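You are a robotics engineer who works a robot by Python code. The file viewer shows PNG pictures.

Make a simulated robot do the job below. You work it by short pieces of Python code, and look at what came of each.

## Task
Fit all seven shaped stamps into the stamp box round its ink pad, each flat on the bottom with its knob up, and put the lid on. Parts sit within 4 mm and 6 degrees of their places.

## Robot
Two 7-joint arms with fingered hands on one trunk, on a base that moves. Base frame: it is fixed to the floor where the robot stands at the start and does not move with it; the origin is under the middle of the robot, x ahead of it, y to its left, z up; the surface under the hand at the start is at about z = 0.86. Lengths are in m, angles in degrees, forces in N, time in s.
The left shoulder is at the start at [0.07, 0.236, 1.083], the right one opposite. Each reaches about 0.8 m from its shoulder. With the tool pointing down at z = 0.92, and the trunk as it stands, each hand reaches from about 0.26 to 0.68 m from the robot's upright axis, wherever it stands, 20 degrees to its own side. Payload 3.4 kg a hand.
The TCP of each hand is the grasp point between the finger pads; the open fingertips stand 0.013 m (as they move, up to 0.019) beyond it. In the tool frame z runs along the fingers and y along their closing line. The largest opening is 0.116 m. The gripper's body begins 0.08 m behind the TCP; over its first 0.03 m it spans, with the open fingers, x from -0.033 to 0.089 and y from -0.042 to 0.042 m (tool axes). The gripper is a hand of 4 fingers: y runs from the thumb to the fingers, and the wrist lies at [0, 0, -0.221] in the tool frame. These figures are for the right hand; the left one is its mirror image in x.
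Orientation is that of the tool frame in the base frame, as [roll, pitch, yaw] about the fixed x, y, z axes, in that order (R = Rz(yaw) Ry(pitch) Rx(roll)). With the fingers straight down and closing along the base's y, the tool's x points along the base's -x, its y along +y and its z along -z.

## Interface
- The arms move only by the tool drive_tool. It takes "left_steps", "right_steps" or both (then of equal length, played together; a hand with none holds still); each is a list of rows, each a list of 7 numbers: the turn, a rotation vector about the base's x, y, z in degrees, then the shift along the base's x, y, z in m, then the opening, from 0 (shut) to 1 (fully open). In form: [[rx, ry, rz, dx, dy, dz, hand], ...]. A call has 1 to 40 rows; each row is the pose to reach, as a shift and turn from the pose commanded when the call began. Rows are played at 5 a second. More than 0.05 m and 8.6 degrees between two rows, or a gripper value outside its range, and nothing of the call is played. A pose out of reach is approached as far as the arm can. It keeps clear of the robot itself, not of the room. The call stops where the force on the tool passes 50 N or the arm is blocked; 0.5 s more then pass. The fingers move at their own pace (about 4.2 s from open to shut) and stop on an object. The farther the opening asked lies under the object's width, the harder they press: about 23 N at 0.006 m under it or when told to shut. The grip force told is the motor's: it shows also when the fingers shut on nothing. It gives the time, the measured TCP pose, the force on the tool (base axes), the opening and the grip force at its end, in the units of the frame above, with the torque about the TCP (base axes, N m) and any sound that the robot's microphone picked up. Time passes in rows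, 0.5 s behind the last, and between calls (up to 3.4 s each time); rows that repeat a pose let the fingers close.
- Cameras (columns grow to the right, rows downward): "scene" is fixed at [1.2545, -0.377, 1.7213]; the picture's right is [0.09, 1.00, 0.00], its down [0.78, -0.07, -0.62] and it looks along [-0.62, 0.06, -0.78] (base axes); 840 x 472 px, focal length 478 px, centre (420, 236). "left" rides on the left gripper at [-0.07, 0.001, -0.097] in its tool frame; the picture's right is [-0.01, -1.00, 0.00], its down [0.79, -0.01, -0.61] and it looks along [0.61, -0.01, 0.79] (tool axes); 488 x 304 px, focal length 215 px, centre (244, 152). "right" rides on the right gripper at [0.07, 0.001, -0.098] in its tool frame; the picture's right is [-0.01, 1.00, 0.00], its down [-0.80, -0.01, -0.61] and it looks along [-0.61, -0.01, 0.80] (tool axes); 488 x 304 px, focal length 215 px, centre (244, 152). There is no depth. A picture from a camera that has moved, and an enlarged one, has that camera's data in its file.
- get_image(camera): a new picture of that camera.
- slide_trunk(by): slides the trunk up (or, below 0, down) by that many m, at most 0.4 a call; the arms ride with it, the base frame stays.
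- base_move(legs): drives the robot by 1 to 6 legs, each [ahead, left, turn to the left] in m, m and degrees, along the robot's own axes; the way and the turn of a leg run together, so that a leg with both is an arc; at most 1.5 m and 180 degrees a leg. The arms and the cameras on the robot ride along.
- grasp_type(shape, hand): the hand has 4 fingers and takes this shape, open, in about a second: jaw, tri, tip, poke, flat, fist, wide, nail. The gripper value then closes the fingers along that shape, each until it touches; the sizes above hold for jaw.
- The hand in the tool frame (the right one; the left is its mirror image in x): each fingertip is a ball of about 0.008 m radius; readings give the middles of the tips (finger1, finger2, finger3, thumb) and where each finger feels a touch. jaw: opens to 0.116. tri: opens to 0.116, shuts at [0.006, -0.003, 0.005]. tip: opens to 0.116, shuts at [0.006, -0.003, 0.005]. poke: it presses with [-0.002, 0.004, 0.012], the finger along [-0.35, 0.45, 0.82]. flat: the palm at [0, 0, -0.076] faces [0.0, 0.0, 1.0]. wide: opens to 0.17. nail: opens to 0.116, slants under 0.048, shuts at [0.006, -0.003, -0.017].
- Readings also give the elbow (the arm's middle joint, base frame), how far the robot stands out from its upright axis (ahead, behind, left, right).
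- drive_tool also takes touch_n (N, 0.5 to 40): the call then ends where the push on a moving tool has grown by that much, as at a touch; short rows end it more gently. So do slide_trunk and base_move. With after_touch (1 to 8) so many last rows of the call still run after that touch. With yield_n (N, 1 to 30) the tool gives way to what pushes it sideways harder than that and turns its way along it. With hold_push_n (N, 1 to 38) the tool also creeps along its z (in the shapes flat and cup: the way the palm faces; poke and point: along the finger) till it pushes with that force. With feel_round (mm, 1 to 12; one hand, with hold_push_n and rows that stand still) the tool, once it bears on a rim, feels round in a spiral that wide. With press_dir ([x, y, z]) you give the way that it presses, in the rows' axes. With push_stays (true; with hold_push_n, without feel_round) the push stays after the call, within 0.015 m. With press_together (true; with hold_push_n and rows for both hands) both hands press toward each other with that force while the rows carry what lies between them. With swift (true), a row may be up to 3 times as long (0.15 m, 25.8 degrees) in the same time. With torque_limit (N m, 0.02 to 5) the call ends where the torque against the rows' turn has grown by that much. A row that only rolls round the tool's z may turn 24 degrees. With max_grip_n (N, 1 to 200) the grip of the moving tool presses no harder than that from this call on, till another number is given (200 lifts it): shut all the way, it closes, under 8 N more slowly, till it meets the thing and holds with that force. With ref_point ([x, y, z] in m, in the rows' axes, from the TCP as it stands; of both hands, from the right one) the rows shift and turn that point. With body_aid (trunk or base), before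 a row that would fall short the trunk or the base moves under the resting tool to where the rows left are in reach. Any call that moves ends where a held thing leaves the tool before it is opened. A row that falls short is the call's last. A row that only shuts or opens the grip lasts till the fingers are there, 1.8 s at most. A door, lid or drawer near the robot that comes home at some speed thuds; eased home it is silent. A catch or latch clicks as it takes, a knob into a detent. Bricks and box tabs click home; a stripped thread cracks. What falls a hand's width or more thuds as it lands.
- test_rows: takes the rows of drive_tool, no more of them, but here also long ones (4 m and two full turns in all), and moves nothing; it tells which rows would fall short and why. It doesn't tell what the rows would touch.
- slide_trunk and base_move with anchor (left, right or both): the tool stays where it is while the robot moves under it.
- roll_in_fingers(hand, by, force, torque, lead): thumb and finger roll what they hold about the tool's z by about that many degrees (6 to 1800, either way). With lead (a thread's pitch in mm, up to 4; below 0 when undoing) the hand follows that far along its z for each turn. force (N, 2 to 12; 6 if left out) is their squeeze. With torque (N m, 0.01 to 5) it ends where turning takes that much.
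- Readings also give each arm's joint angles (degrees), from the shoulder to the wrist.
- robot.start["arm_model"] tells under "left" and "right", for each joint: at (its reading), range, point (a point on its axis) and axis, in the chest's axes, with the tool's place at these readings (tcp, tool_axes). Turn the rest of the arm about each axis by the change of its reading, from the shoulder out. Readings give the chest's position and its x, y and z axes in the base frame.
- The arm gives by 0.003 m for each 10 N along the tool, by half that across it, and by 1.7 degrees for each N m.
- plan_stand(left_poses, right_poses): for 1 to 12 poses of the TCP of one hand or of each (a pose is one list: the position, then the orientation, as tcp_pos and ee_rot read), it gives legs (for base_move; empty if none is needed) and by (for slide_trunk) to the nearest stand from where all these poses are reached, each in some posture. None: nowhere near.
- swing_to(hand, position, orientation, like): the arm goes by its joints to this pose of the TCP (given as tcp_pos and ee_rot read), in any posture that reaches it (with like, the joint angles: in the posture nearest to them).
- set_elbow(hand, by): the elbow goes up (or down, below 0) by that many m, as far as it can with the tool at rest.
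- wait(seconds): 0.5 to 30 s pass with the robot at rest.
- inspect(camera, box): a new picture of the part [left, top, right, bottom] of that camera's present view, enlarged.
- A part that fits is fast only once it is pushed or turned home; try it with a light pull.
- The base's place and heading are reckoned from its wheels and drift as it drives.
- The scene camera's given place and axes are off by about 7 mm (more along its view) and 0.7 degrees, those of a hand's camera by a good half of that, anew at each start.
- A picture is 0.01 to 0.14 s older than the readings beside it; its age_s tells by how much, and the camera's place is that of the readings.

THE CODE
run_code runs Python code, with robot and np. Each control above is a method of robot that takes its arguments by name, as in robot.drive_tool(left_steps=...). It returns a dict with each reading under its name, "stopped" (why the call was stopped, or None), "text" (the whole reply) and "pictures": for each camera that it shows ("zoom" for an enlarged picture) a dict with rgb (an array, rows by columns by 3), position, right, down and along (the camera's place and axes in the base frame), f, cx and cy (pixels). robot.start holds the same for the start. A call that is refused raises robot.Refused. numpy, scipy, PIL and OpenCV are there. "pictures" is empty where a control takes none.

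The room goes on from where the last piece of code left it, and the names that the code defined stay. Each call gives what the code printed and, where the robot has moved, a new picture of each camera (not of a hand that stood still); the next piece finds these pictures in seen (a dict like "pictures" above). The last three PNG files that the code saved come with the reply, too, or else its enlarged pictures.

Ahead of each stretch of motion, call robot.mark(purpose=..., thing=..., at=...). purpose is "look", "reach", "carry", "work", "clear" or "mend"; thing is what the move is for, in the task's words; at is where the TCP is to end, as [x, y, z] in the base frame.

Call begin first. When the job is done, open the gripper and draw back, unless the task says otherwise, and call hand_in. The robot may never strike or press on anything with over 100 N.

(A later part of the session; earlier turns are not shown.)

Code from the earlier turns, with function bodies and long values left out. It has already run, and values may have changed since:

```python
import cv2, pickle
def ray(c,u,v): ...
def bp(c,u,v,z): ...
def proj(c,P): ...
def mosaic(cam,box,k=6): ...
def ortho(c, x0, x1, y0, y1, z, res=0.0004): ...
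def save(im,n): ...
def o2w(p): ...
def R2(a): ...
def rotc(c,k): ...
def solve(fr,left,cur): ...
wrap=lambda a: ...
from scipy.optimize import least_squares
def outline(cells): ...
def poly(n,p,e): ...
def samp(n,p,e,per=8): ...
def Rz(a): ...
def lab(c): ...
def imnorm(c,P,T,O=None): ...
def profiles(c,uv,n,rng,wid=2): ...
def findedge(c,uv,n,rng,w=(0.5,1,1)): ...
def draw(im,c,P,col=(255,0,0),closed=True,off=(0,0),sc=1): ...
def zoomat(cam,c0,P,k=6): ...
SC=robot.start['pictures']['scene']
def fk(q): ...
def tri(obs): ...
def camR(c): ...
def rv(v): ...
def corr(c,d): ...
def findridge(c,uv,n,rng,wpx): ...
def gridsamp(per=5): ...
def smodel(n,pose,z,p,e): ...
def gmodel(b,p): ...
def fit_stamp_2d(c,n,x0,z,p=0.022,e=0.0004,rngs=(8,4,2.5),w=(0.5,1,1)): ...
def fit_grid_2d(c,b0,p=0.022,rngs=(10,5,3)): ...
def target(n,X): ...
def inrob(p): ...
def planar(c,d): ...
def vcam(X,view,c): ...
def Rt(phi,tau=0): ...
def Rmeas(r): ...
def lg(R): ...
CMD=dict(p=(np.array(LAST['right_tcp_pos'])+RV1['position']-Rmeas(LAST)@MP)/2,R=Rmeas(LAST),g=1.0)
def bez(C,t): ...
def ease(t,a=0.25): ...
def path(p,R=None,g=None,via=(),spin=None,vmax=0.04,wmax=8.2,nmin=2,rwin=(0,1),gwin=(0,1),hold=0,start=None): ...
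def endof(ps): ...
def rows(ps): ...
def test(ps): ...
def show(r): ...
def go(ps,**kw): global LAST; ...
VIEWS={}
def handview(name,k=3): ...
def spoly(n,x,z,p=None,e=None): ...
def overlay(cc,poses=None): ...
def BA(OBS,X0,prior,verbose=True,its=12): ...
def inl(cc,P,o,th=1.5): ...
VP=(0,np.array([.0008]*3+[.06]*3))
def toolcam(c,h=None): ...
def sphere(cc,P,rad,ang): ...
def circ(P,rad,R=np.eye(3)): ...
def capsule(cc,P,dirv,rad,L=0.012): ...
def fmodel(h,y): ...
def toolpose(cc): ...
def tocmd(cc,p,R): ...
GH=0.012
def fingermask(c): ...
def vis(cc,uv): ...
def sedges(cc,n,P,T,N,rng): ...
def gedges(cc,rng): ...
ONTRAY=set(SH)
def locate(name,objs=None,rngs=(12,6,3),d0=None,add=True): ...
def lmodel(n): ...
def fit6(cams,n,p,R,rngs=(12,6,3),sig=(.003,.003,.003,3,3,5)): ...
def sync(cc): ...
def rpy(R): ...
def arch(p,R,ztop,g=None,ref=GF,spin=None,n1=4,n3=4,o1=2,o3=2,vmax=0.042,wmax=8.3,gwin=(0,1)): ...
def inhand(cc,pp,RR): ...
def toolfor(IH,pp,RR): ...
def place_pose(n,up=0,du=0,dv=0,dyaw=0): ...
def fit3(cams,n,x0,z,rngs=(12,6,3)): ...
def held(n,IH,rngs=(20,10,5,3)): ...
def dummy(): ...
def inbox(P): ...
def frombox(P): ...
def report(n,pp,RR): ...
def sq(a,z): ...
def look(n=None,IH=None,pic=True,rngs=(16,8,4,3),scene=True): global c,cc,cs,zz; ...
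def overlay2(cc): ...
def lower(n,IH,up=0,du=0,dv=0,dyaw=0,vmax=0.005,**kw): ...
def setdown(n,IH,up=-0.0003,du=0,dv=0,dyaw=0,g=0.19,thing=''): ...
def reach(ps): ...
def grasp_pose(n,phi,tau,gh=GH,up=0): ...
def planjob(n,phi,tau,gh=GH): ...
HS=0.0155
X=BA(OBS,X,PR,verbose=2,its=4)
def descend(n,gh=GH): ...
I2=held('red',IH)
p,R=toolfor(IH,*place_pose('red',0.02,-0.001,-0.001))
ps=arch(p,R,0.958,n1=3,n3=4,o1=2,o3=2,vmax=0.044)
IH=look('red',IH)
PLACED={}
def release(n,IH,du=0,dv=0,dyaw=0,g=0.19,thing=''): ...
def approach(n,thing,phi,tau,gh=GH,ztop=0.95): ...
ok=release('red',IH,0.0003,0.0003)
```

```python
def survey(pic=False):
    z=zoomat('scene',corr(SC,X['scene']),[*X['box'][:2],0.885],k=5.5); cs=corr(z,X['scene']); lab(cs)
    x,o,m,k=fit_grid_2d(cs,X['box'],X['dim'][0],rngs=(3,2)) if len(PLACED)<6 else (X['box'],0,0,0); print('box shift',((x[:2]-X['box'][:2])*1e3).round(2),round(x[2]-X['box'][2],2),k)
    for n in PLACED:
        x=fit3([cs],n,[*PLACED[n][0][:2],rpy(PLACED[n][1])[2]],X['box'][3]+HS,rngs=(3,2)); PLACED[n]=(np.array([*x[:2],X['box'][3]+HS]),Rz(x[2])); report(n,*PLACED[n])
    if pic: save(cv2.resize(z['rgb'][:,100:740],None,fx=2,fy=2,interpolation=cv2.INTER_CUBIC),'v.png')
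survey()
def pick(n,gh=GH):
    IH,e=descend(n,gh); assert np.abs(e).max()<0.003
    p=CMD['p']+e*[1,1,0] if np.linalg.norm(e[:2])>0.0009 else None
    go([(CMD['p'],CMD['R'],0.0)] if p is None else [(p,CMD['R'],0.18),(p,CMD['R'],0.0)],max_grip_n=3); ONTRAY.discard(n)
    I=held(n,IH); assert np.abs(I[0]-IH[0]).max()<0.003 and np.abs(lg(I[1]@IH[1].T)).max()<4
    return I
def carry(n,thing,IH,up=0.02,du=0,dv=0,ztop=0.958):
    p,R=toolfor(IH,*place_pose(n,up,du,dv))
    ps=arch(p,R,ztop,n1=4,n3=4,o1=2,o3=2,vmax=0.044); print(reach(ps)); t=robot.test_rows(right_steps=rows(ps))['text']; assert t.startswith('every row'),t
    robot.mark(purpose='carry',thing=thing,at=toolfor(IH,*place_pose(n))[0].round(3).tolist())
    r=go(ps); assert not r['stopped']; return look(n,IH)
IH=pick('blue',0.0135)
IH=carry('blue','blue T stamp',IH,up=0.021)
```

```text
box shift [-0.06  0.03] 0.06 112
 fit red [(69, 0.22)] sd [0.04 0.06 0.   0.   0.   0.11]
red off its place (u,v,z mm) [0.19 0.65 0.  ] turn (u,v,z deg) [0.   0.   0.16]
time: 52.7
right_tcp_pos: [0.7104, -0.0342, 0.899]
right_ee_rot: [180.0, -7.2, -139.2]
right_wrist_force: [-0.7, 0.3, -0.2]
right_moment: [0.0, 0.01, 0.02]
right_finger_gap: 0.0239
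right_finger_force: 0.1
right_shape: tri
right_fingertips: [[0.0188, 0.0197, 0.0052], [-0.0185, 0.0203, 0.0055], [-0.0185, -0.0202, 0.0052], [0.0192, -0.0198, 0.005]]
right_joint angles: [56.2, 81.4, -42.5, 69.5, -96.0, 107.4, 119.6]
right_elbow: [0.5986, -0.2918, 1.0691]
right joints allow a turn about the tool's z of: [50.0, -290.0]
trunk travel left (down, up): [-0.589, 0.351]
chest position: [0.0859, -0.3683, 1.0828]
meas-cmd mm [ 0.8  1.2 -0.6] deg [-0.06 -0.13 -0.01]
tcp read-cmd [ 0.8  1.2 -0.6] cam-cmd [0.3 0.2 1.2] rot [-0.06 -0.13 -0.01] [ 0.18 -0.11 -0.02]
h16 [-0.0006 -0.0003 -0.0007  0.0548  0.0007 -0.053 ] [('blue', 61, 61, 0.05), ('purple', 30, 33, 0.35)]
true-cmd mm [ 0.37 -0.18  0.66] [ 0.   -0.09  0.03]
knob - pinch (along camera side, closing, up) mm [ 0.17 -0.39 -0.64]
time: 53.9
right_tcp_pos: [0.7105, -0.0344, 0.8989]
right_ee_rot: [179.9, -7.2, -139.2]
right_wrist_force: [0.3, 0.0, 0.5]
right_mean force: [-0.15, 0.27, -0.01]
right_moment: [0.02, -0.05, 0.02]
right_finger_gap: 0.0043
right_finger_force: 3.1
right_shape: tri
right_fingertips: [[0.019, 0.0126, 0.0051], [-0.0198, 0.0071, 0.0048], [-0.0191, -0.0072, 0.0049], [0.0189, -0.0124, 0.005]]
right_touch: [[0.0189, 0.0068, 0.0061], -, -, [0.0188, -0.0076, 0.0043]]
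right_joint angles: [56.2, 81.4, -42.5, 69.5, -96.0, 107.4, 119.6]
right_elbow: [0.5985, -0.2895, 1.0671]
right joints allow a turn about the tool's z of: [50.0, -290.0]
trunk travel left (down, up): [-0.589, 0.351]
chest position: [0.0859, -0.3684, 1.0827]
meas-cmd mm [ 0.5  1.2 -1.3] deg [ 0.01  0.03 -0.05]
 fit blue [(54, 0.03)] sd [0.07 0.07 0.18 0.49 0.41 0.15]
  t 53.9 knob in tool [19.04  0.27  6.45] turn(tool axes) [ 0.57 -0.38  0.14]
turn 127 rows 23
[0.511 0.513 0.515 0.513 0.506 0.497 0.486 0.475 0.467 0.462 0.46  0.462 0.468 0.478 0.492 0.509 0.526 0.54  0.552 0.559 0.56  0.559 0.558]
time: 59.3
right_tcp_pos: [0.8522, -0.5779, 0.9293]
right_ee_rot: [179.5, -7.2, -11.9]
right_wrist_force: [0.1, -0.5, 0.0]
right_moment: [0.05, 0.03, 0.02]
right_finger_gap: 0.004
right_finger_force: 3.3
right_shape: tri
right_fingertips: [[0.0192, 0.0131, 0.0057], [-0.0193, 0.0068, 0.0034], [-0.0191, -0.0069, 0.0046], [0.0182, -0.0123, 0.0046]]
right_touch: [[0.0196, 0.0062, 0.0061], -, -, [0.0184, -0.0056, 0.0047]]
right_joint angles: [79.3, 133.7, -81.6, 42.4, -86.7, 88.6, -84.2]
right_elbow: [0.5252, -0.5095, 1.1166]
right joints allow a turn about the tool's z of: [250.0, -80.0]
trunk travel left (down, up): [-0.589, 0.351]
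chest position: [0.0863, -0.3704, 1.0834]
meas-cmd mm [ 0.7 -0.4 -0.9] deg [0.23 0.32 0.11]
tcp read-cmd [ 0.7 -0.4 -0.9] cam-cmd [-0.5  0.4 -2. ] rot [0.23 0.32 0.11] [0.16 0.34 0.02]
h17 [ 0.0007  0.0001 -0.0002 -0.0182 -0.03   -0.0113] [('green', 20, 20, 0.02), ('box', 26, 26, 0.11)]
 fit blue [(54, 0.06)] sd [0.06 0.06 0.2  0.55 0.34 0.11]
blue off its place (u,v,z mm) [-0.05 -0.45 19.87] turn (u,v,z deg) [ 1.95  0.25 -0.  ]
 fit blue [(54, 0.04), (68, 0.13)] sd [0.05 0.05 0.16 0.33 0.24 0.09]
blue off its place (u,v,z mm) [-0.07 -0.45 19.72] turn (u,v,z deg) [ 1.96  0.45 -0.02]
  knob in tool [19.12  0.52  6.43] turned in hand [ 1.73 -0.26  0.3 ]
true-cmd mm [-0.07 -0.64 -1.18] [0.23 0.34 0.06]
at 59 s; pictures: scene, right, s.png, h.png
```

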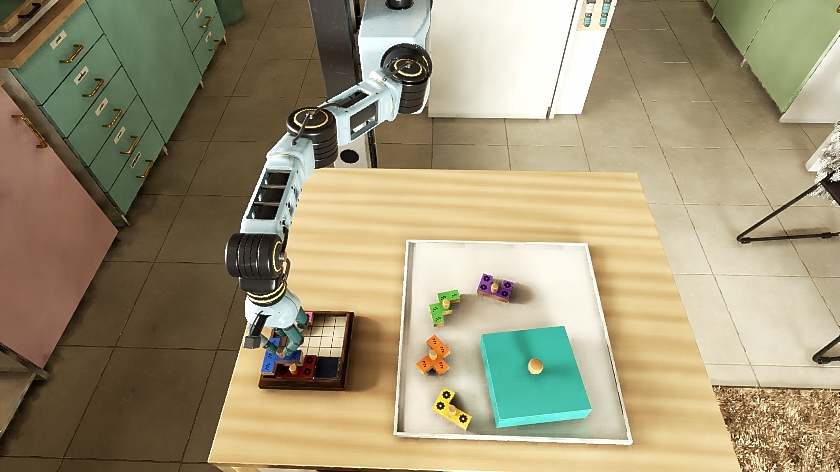

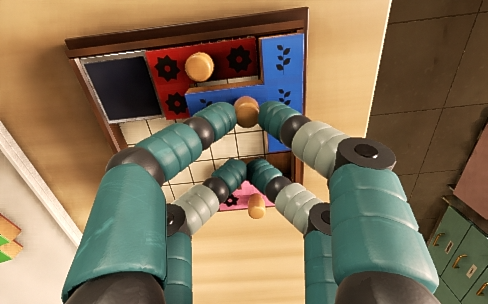

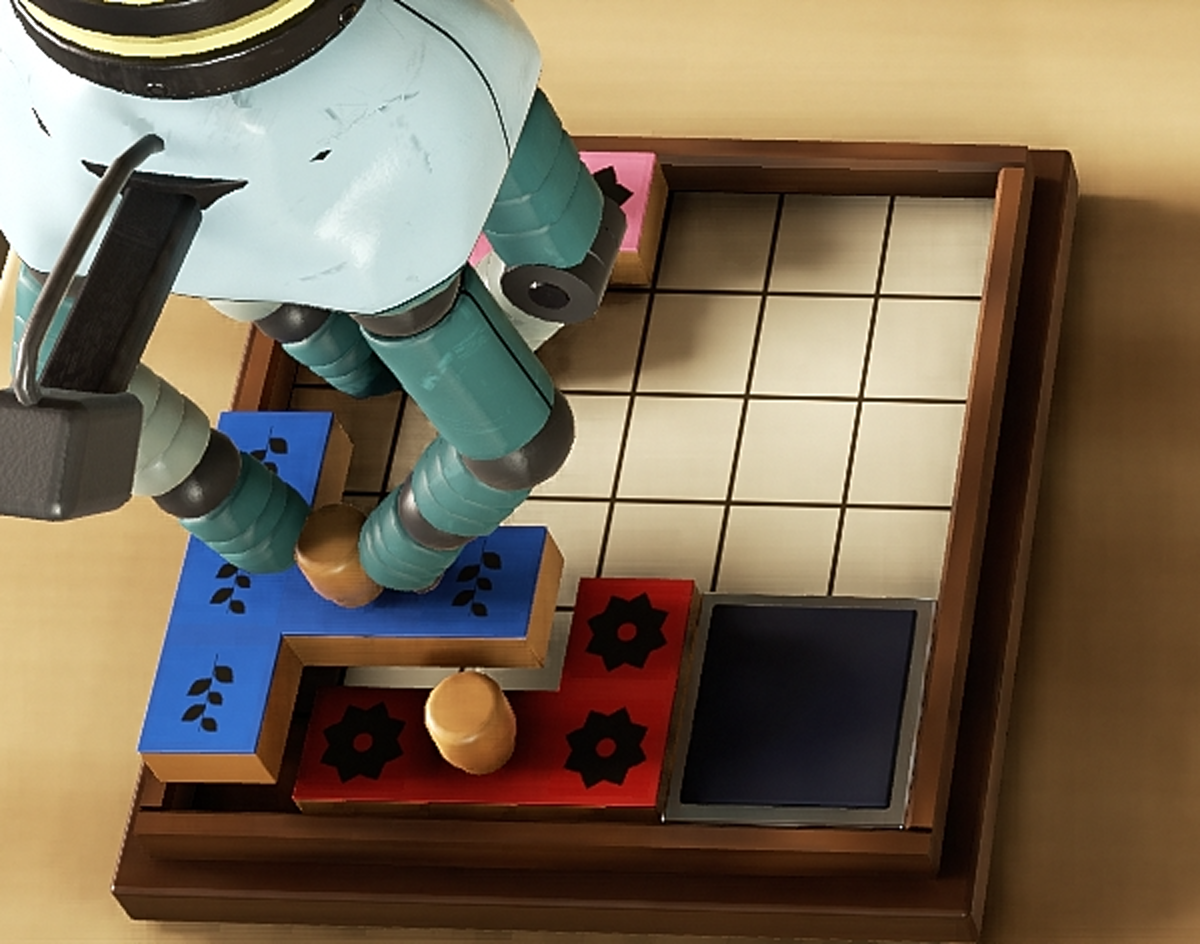

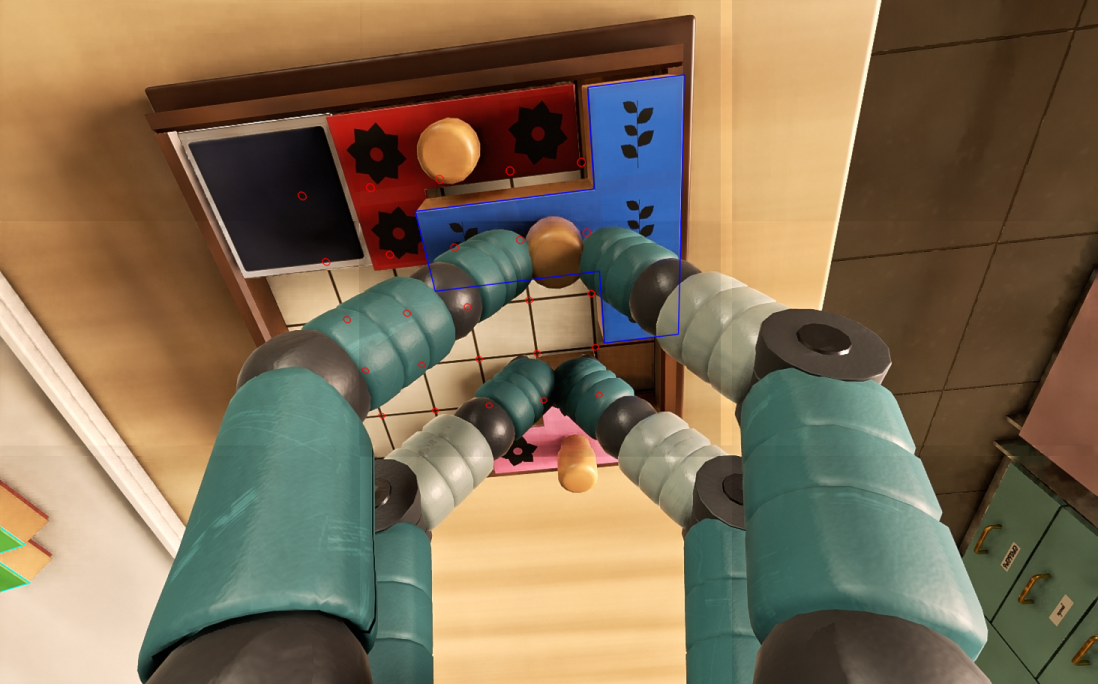

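```python
def locate(name,objs=None,rngs=(12,6,3),d0=None,add=True):
    c=VIEWS[name]; c['mask']=fingermask(c); d=np.zeros(6) if d0 is None else np.array(d0,float); c0=corr(c,X['hand'])
    near=np.linalg.norm(c['p'][:2]-X['box'][:2])<0.13
    objs=objs or (['box']+list(PLACED) if near else sorted(ONTRAY))
    Ms={n:(gmodel(X['box'],X['dim'][0]) if n=='box' else smodel(n,[*PLACED[n][0][:2],rpy(PLACED[n][1])[2]],PLACED[n][0][2],*X['dim'][:2]) if n in PLACED else smodel(n,X[n],X['dim'][2],*X['dim'][:2])) for n in objs}
    for rng in rngs:
        cc=corr(c0,d); ob={n:(gedges(cc,rng) if n=='box' else sedges(cc,n,*Ms[n],rng)) for n in objs}
        def f(d):
            cc=corr(c0,d); r=np.concatenate([((proj(cc,Ms[n][0])-q)*nn).sum(1)[ok] for n,(q,nn,ok) in ob.items()]); sc=rng/4
            return np.r_[np.sign(r)*np.sqrt(np.log1p((r/sc)**2))*0.7,d/VP[1]/1.5]
        d=least_squares(f,d,x_scale=VP[1]).x
    cc=corr(c0,d); rep=[]
    for n,o in ob.items():
        o2=inl(cc,Ms[n][0],o,2.0)
        if o[2].sum(): rep.append((n,int(o2[2].sum()),int(o[2].sum()),round(float(np.median(np.abs(((proj(cc,Ms[n][0])-o[0])*o[1]).sum(1)[o[2]]))),2)))
    print(name,d.round(4),rep); return cc
def show(r): print({k.replace('right_',''):r[k] for k in ('time','right_tcp_pos','right_ee_rot','right_wrist_force','right_mean force','right_finger_gap','right_finger_force','right_touch','right_joint angles','stopped') if k in r},'elbow z',r['right_elbow'][2],[l for l in r['text'].split('\n') if not l.startswith(('left','right','time','trunk','chest','stands','robot x','stops so'))])
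r=lower('blue',IH,up=0.0015,du=-0.0002,dv=0.0002,touch_n=3); IH=look('blue',IH)
```

```text
{'time': 60.7, 'tcp_pos': [0.8524, -0.5766, 0.9129], 'ee_rot': [177.5, -7.8, -11.7], 'wrist_force': [0.3, 0.5, -0.2], 'finger_gap': 0.004, 'finger_force': 2.7, 'touch': [[0.0191, 0.0071, 0.006], None, None, [0.0191, -0.0066, 0.0049]], 'joint angles': [82.7, 135.2, -83.6, 47.4, -90.7, 86.9, -81.2], 'stopped': None} elbow z 1.1089 []
meas-cmd mm [1.1 0.3 2.3] deg [-0.07  0.03 -0.03]
tcp read-cmd [1.1 0.3 2.3] cam-cmd [-1.2  0.6  0.5] rot [-0.07  0.03 -0.03] [-0.16 -0.03 -0.16]
h18 [ 0.0006 -0.0003  0.0004  0.0223 -0.0291  0.0444] [('box', 16, 16, 0.2), ('red', 61, 61, 0.2)]
 fit blue [(54, 0.04)] sd [0.05 0.06 0.19 0.54 0.34 0.11]
blue off its place (u,v,z mm) [-0.28 -0.    2.65] turn (u,v,z deg) [ 0.14 -0.12 -0.15]
 fit blue [(54, 0.22), (68, 0.23)] sd [0.05 0.05 0.17 0.37 0.25 0.1 ]
blue off its place (u,v,z mm) [-0.3   0.    2.45] turn (u,v,z deg) [ 0.03 -0.05 -0.12]
  knob in tool [19.1   0.56  6.42] turned in hand [ 0.14 -0.   -0.01]
true-cmd mm [-0.1  -0.1   0.91] [-0.11 -0.02 -0.15]
at 61 s; pictures: scene, right, s.png, h.png
```

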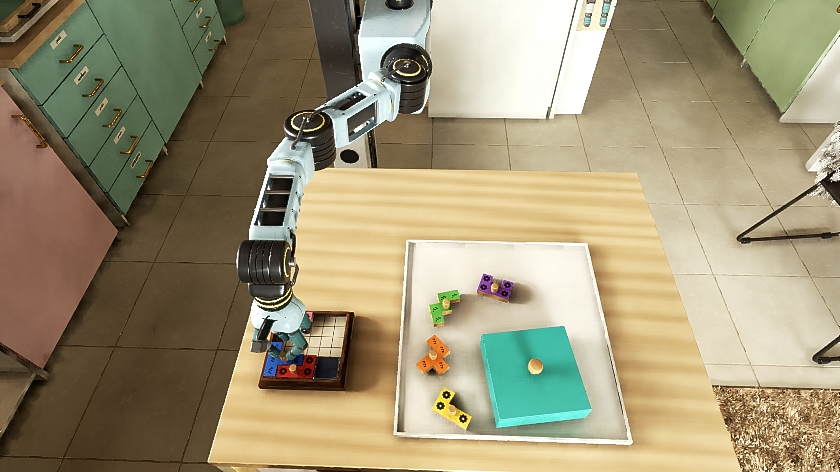

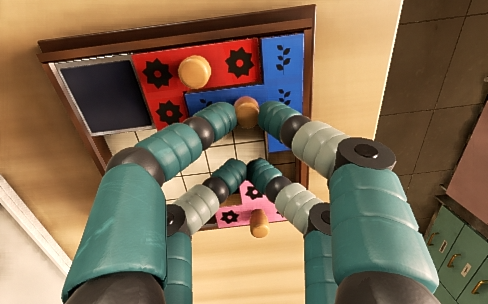

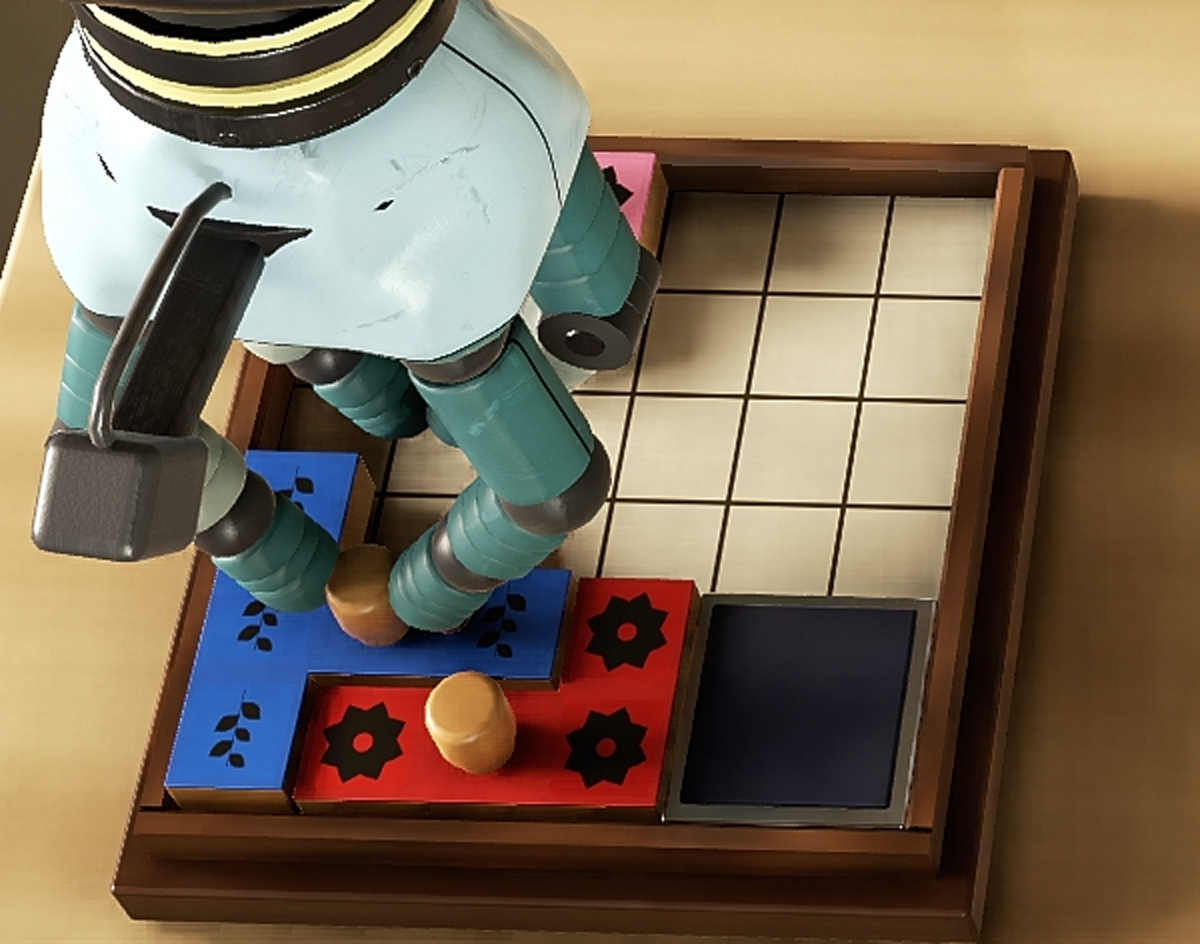

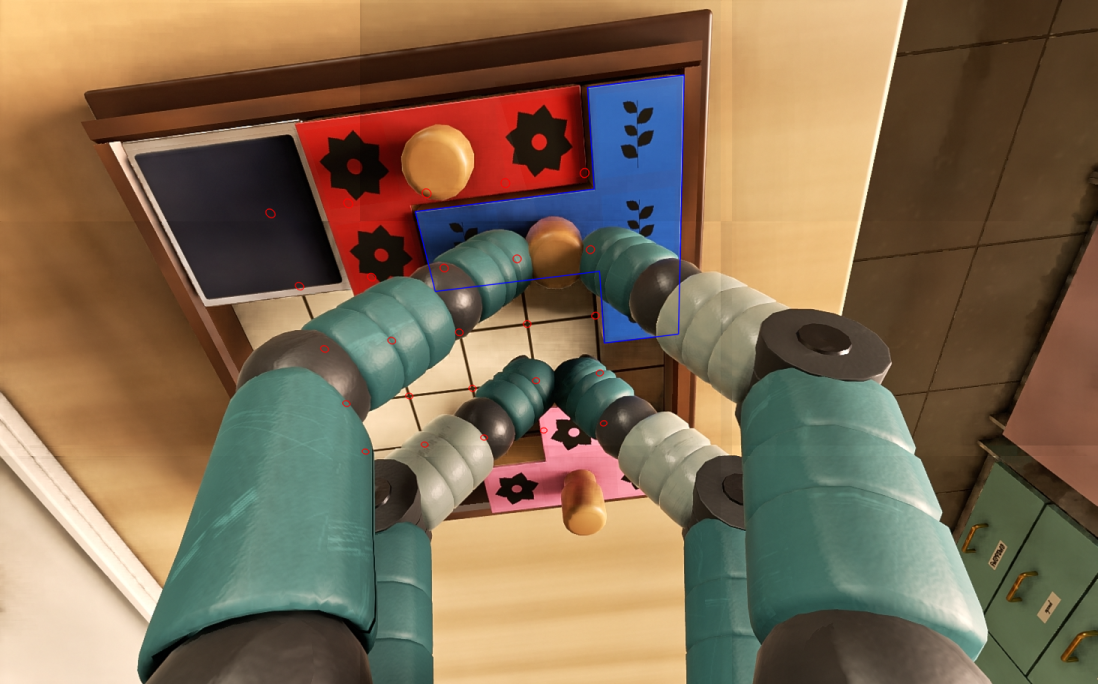

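```python
def release(n,IH,du=0,dv=0,dyaw=0,g=0.19,up=0.0004):
    p,R=toolfor(IH,*place_pose(n,up,du,dv,dyaw))
    go([(p+[0,0,0.0006],R,0.0),(p,R,0.0),(p,R,g)])
    ih=look(n,IH); pp,RR=CMD['p']+CMD['R']@ih[0],CMD['R']@ih[1]; PLACED[n]=(pp,RR)
    return np.abs(pp-place_pose(n)[0]).max()<0.0012 and np.abs(lg(RR@place_pose(n)[1].T)).max()<1.2
PLACED['pink']=place_pose('pink',0,0.00005,0.00032,0.13)
ok=release('blue',IH,0.0003,-0.0002); print(ok)
if ok: approach('green','green W stamp',-152,0); survey(True)
```

```text
{'time': 62.2, 'tcp_pos': [0.8531, -0.5767, 0.9099], 'ee_rot': [177.5, -7.8, -11.7], 'wrist_force': [0.3, 0.1, 0.2], 'finger_gap': 0.0211, 'finger_force': 0.1, 'joint angles': [82.9, 134.8, -83.9, 46.6, -90.7, 86.6, -81.5], 'stopped': None} elbow z 1.1088 []
meas-cmd mm [1.3 0.6 0.4] deg [ 0.07  0.   -0.01]
tcp read-cmd [1.3 0.6 0.4] cam-cmd [-0.5 -0.4 -0.3] rot [ 0.07  0.   -0.01] [-0.05 -0.15  0.02]
h19 [ 0.0003 -0.0005  0.0003  0.0235 -0.0532  0.0747] [('box', 23, 23, 0.05), ('red', 57, 57, 0.21), ('pink', 60, 60, 0.23)]
 fit blue [(61, 0.02)] sd [0.06 0.06 0.21 0.53 0.31 0.11]
blue off its place (u,v,z mm) [ 0.87 -0.34 -0.  ] turn (u,v,z deg) [ 0.3   0.24 -0.12]
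 fit blue [(61, 0.03), (63, 0.24)] sd [0.06 0.05 0.17 0.35 0.23 0.09]
blue off its place (u,v,z mm) [ 0.88 -0.35  0.04] turn (u,v,z deg) [ 0.31  0.28 -0.13]
  knob in tool [19.05  0.67  6.39] turned in hand [ 0.24 -0.41  0.06]
true-cmd mm [ 0.68 -0.17 -0.42] [ 0.01 -0.1  -0.08]
True
turn -140 rows 21
[0.555 0.557 0.558 0.556 0.552 0.548 0.541 0.534 0.527 0.521 0.515 0.511 0.506 0.502 0.497 0.493 0.49  0.488 0.484 0.48  0.479]
{'time': 67.0, 'tcp_pos': [0.7959, -0.2659, 0.924], 'ee_rot': [179.9, -0.2, -151.8], 'wrist_force': [0.4, -0.2, 0.6], 'finger_gap': 0.0252, 'finger_force': 0.1, 'joint angles': [69.4, 122.5, -72.6, 80.9, -79.2, 91.4, 106.3], 'stopped': None} elbow z 1.1354 []
meas-cmd mm [-0.6  1.7 -0.5] deg [-0.01  0.22  0.2 ]
tcp read-cmd [-0.6  1.7 -0.5] cam-cmd [-1.6  0.1 -0.8] rot [-0.01  0.22  0.2 ] [0.09 0.21 0.23]
h20 [-0.0012  0.0006 -0.0005 -0.0247 -0.0032 -0.0987] [('green', 63, 63, 0.03), ('orange', 5, 7, 0.1), ('purple', 68, 68, 0.22)]
true-cmd mm [-0.36 -0.09  0.13] [0.   0.16 0.29]
box shift [-0.08  0.04] 0.03 92
 fit red [(69, 0.17)] sd [0.04 0.05 0.   0.   0.   0.11]
red off its place (u,v,z mm) [0.16 0.6  0.  ] turn (u,v,z deg) [0.  0.  0.2]
 fit pink [(67, 0.04)] sd [0.05 0.06 0.   0.   0.   0.12]
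pink off its place (u,v,z mm) [0.01 0.22 0.  ] turn (u,v,z deg) [0.   0.   0.17]
 fit blue [(80, 0.02)] sd [0.05 0.04 0.   0.   0.   0.09]
blue off its place (u,v,z mm) [ 0.86 -0.34  0.  ] turn (u,v,z deg) [ 0.    0.   -0.01]
at 67 s; pictures: scene, right, s.png, h.png, v.png
```

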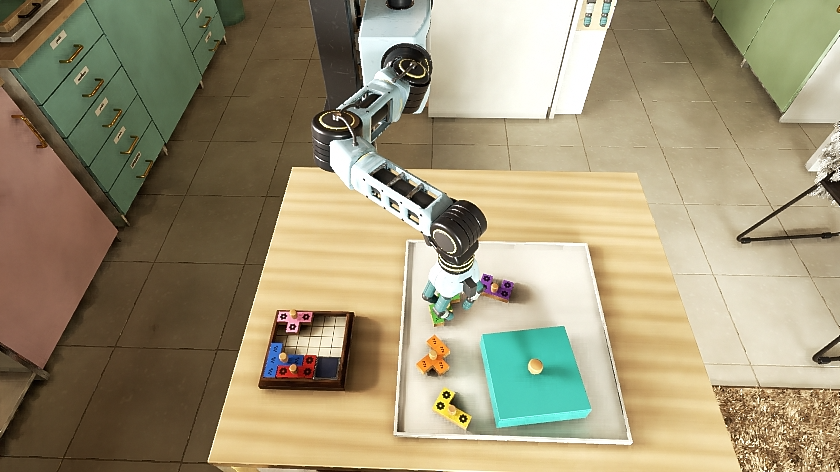

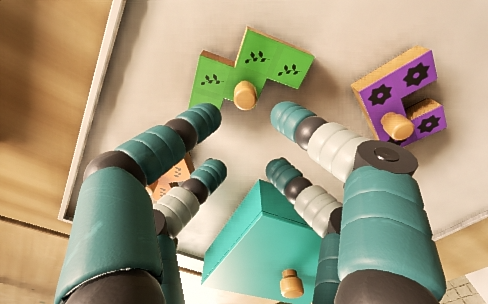

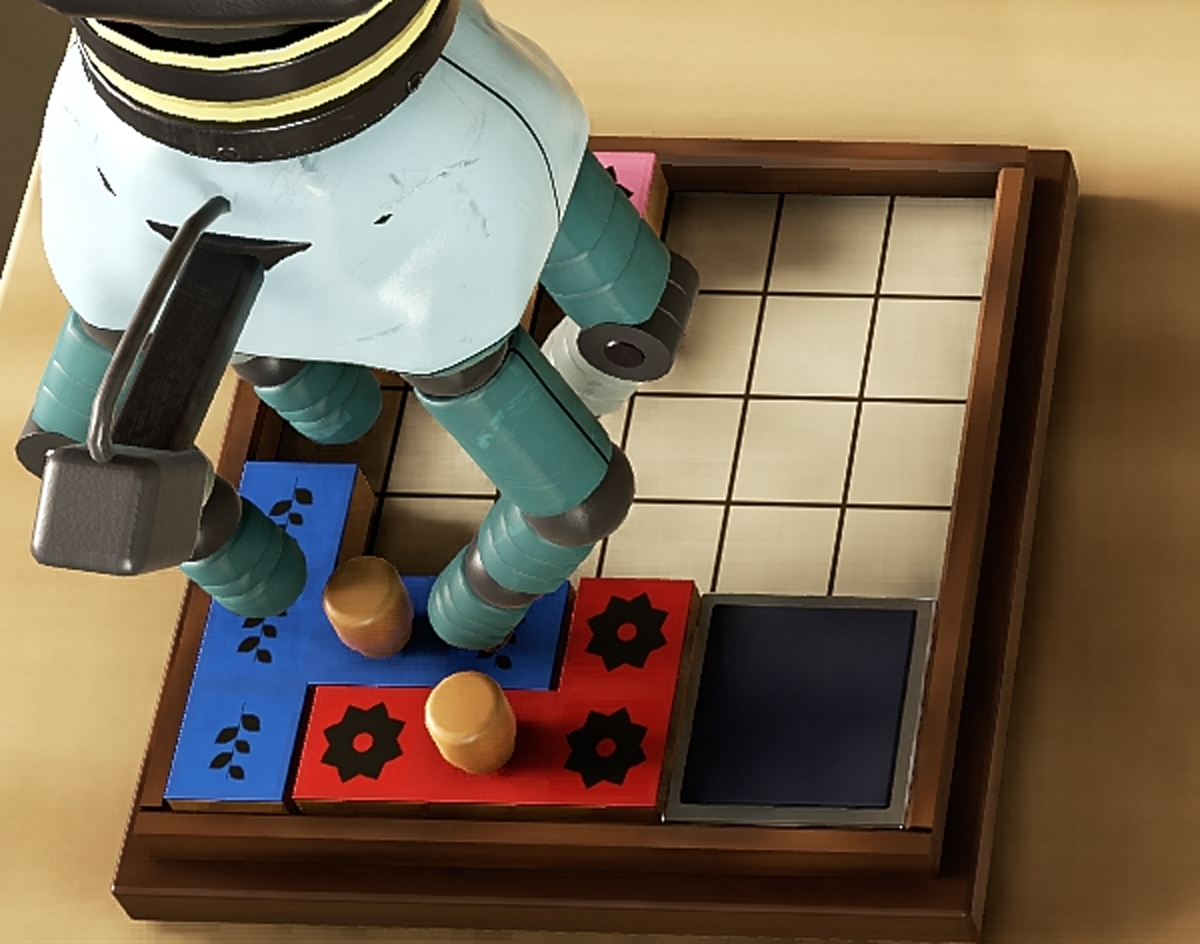

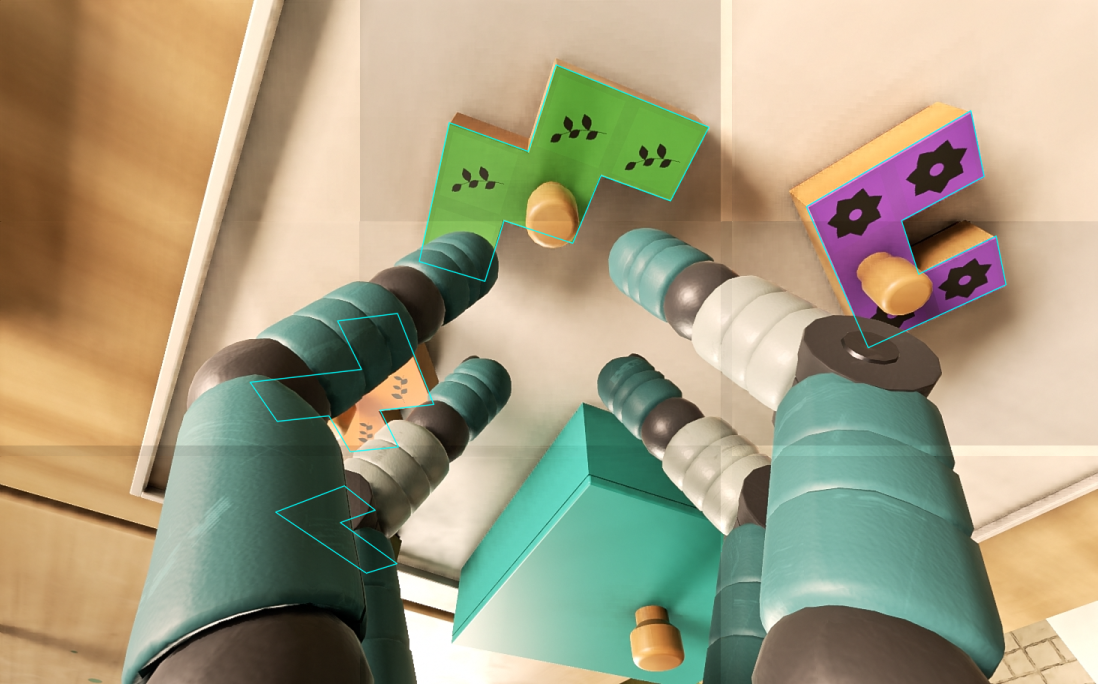

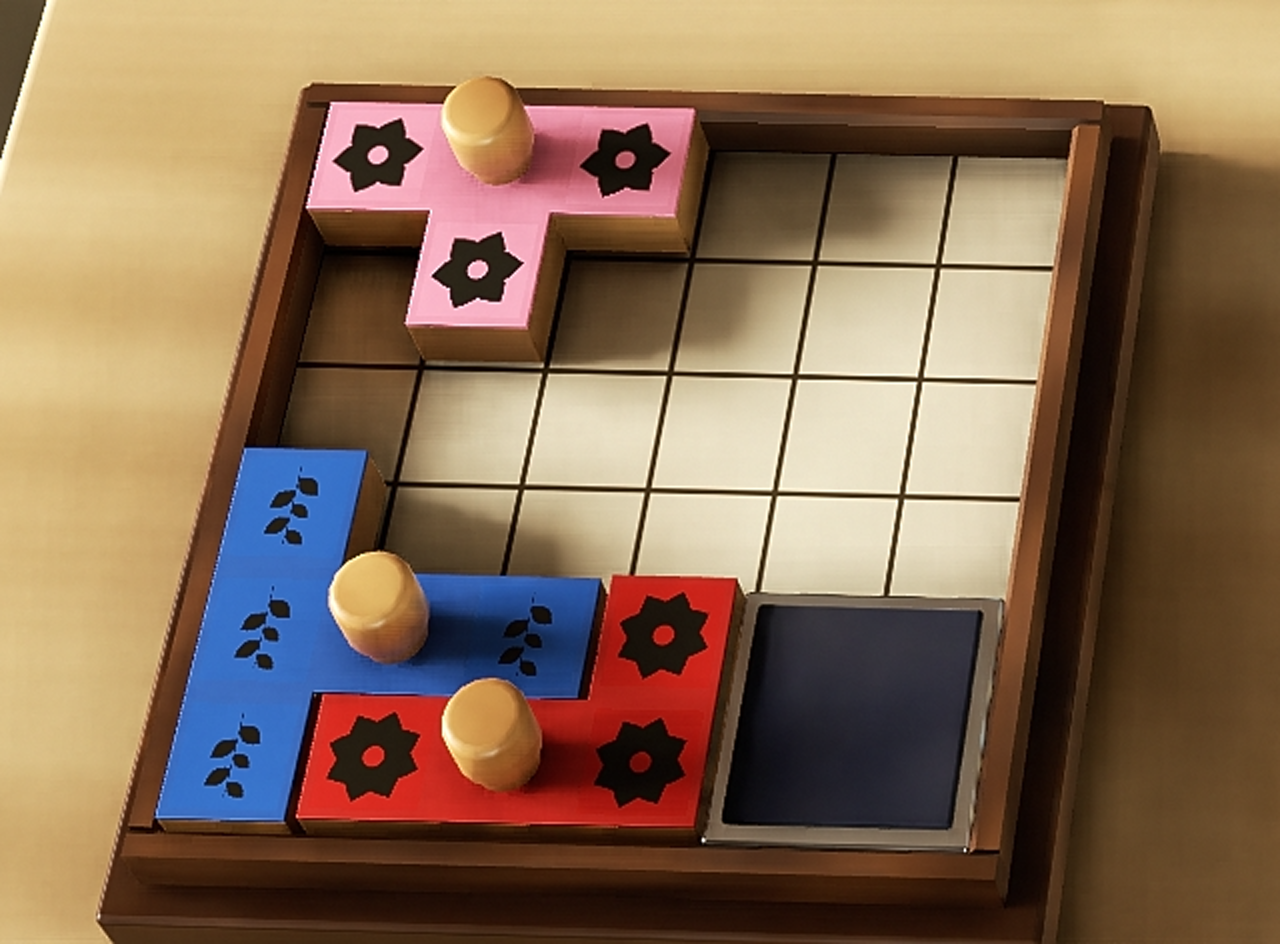

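```python
IH=pick('green')
IH=carry('green','green W stamp',IH,up=0.021,du=0.0004)
```

```text
{'time': 68.0, 'tcp_pos': [0.7964, -0.2673, 0.9006], 'ee_rot': [179.9, -0.1, -151.8], 'wrist_force': [-0.2, -0.2, 0.0], 'finger_gap': 0.0252, 'finger_force': 0.0, 'joint angles': [71.3, 122.3, -77.1, 81.9, -79.7, 88.3, 106.6], 'stopped': None} elbow z 1.1273 []
meas-cmd mm [-0.1  0.2  0.1] deg [ 0.04 -0.03 -0.09]
tcp read-cmd [-0.1  0.2  0.1] cam-cmd [-1.1  1.5  0.1] rot [ 0.04 -0.03 -0.09] [ 0.1   0.04 -0.02]
h21 [-0.0006 -0.0003 -0.0007  0.0126  0.05   -0.032 ] [('green', 58, 58, 0.09), ('orange', 1, 3, 2.35), ('purple', 63, 63, 0.39)]
true-cmd mm [-1.    0.14  0.5 ] [ 0.09  0.03 -0.  ]
knob - pinch (along camera side, closing, up) mm [-0.81  0.61 -0.49]
{'time': 69.7, 'tcp_pos': [0.7966, -0.267, 0.8997], 'ee_rot': [179.9, -0.1, -151.8], 'wrist_force': [0.4, 0.2, 0.9], 'finger_gap': 0.0047, 'finger_force': 3.6, 'touch': [[0.0198, 0.0073, 0.0049], None, None, [0.0185, -0.0063, 0.0049]], 'joint angles': [71.3, 122.1, -77.1, 81.4, -79.8, 88.4, 106.4], 'stopped': None} elbow z 1.1308 []
meas-cmd mm [ 0.1  0.5 -1.3] deg [-0.04 -0.06 -0.09]
 fit green [(53, 0.02)] sd [0.06 0.05 0.23 0.37 0.93 0.11]
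  t 69.7 knob in tool [19.77  0.28  4.94] turn(tool axes) [ 0.24  0.21 -0.16]
turn 76 rows 16
[0.478 0.48  0.484 0.486 0.487 0.49  0.496 0.504 0.515 0.527 0.54  0.551 0.557 0.557 0.555 0.555]
{'time': 73.4, 'tcp_pos': [0.8241, -0.5576, 0.9305], 'ee_rot': [179.4, -0.1, -76.2], 'wrist_force': [0.2, -0.2, -0.1], 'finger_gap': 0.0048, 'finger_force': 2.8, 'touch': [[0.0191, 0.0068, 0.0047], None, None, [0.0192, -0.0069, 0.0056]], 'joint angles': [78.6, 134.2, -81.2, 45.8, -85.0, 96.3, -17.0], 'stopped': None} elbow z 1.1212 []
meas-cmd mm [ 1.1  0.2 -0.8] deg [-0.22  0.14 -0.07]
tcp read-cmd [ 1.1  0.2 -0.8] cam-cmd [ 0.4 -0.4  0.4] rot [-0.22  0.14 -0.07] [-0.25  0.33  0.01]
h22 [ 0.0002 -0.0001  0.0006 -0.0358 -0.0716  0.049 ] [('box', 18, 18, 0.4), ('red', 44, 44, 0.28), ('pink', 21, 21, 0.16), ('blue', 52, 52, 0.25)]
 fit green [(53, 0.21)] sd [0.05 0.06 0.24 0.95 0.38 0.12]
green off its place (u,v,z mm) [ 0.73  0.35 19.84] turn (u,v,z deg) [-1.13  0.92  0.08]
 fit green [(53, 0.21), (60, 0.16)] sd [0.04 0.04 0.12 0.38 0.27 0.09]
green off its place (u,v,z mm) [ 0.73  0.37 20.23] turn (u,v,z deg) [0.65 1.54 0.1 ]
  knob in tool [19.85  0.18  5.08] turned in hand [-0.97 -1.28 -0.22]
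true-cmd mm [ 0.62  0.24 -0.68] [-0.19  0.22 -0.12]
at 73 s; pictures: scene, right, s.png, h.png
```

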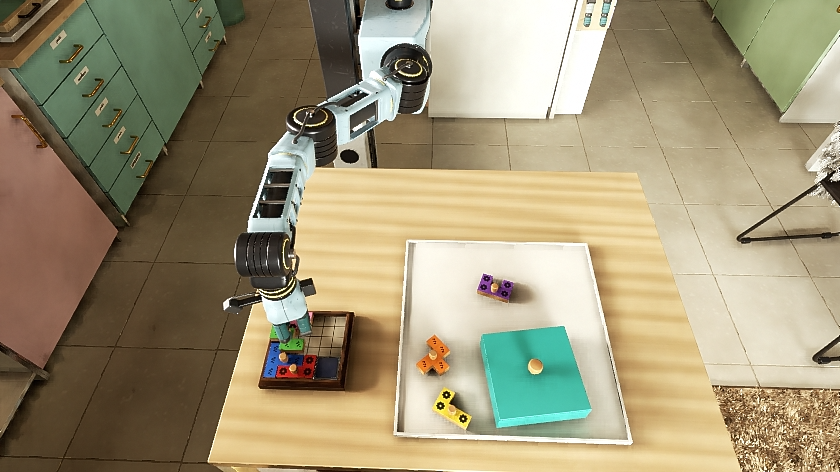

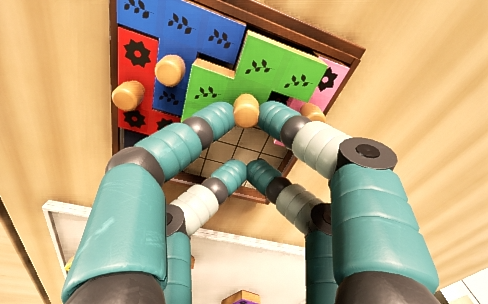

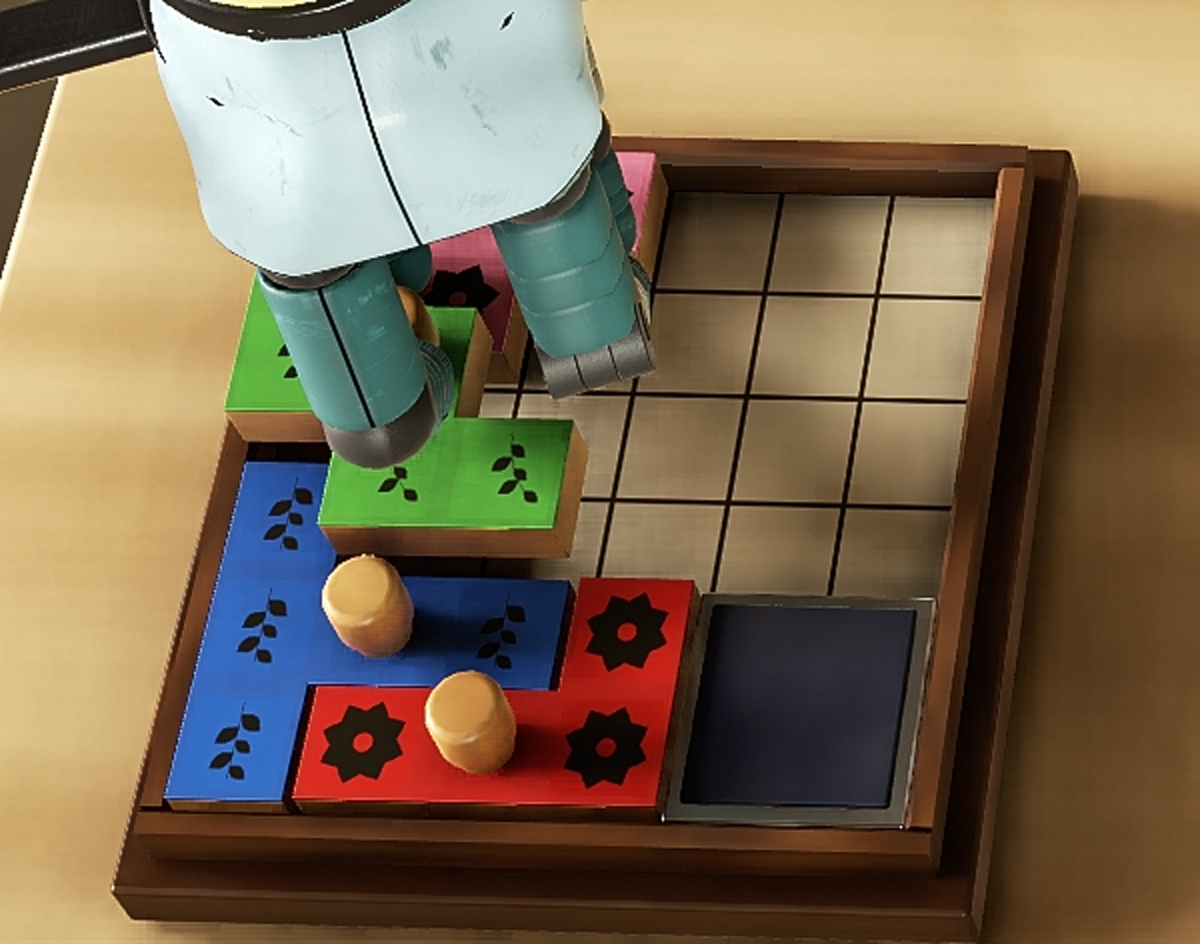

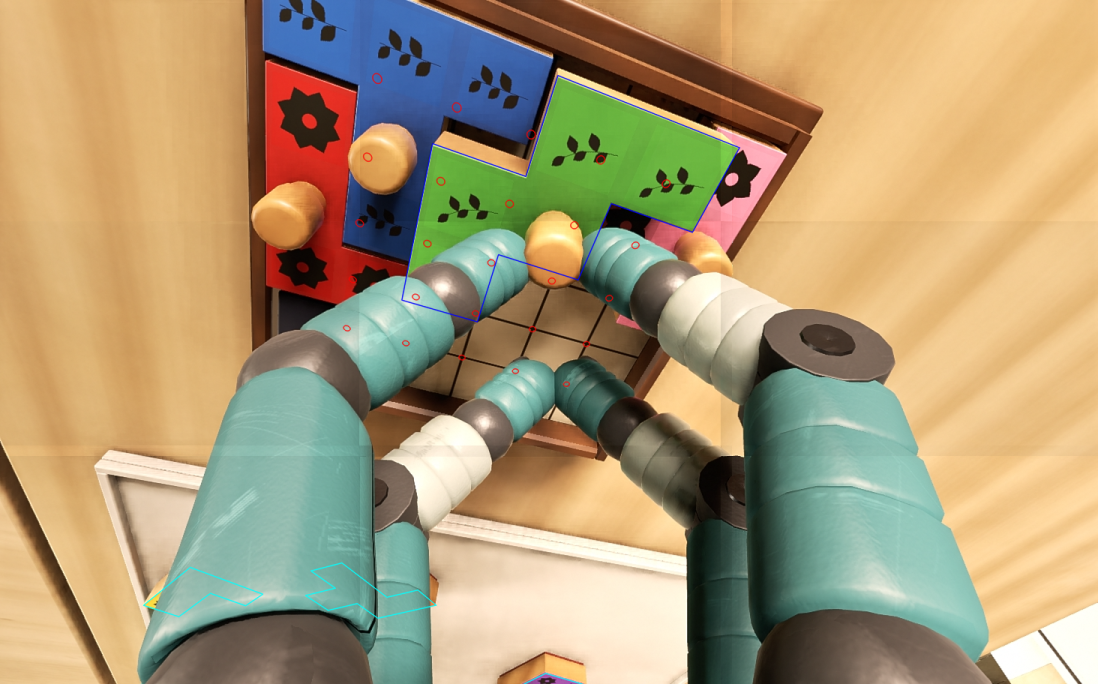

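```python
r=lower('green',IH,up=0.0012,du=0.0004,dv=0.0001,touch_n=3); IH=look('green',IH)
```

```text
{'time': 75.0, 'tcp_pos': [0.8236, -0.5565, 0.9117], 'ee_rot': [-179.3, -1.1, -76.4], 'wrist_force': [0.3, -0.5, -0.9], 'finger_gap': 0.0048, 'finger_force': 2.4, 'touch': [[0.0198, 0.0068, 0.0046], None, None, [0.0192, -0.0071, 0.0052]], 'joint angles': [81.3, 136.8, -84.3, 51.1, -85.8, 92.7, -14.7], 'stopped': None} elbow z 1.1139 []
meas-cmd mm [0.7 1.  0.5] deg [ 0.13 -0.11 -0.04]
tcp read-cmd [0.7 1.  0.5] cam-cmd [-2.2 -1.1 -0.1] rot [ 0.13 -0.11 -0.04] [ 0.18 -0.02  0.14]
h23 [-0.0004 -0.0007 -0.0002 -0.0383 -0.0175 -0.022 ] [('box', 32, 32, 0.25), ('red', 33, 33, 0.28), ('pink', 41, 41, 0.18), ('blue', 58, 58, 0.23)]
 fit green [(53, 0.2)] sd [0.05 0.06 0.25 1.01 0.4  0.11]
green off its place (u,v,z mm) [ 0.28 -0.49  0.98] turn (u,v,z deg) [-0.52 -0.05  0.05]
 fit green [(53, 0.06), (59, 0.21)] sd [0.04 0.04 0.12 0.38 0.28 0.09]
green off its place (u,v,z mm) [ 0.25 -0.49  1.22] turn (u,v,z deg) [0.26 0.02 0.07]
  knob in tool [19.89  0.21  5.02] turned in hand [-0.05 -0.08 -0.01]
true-cmd mm [-0.22 -0.6   0.01] [ 0.2  -0.08  0.06]
at 75 s; pictures: scene, right, s.png, h.png
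```

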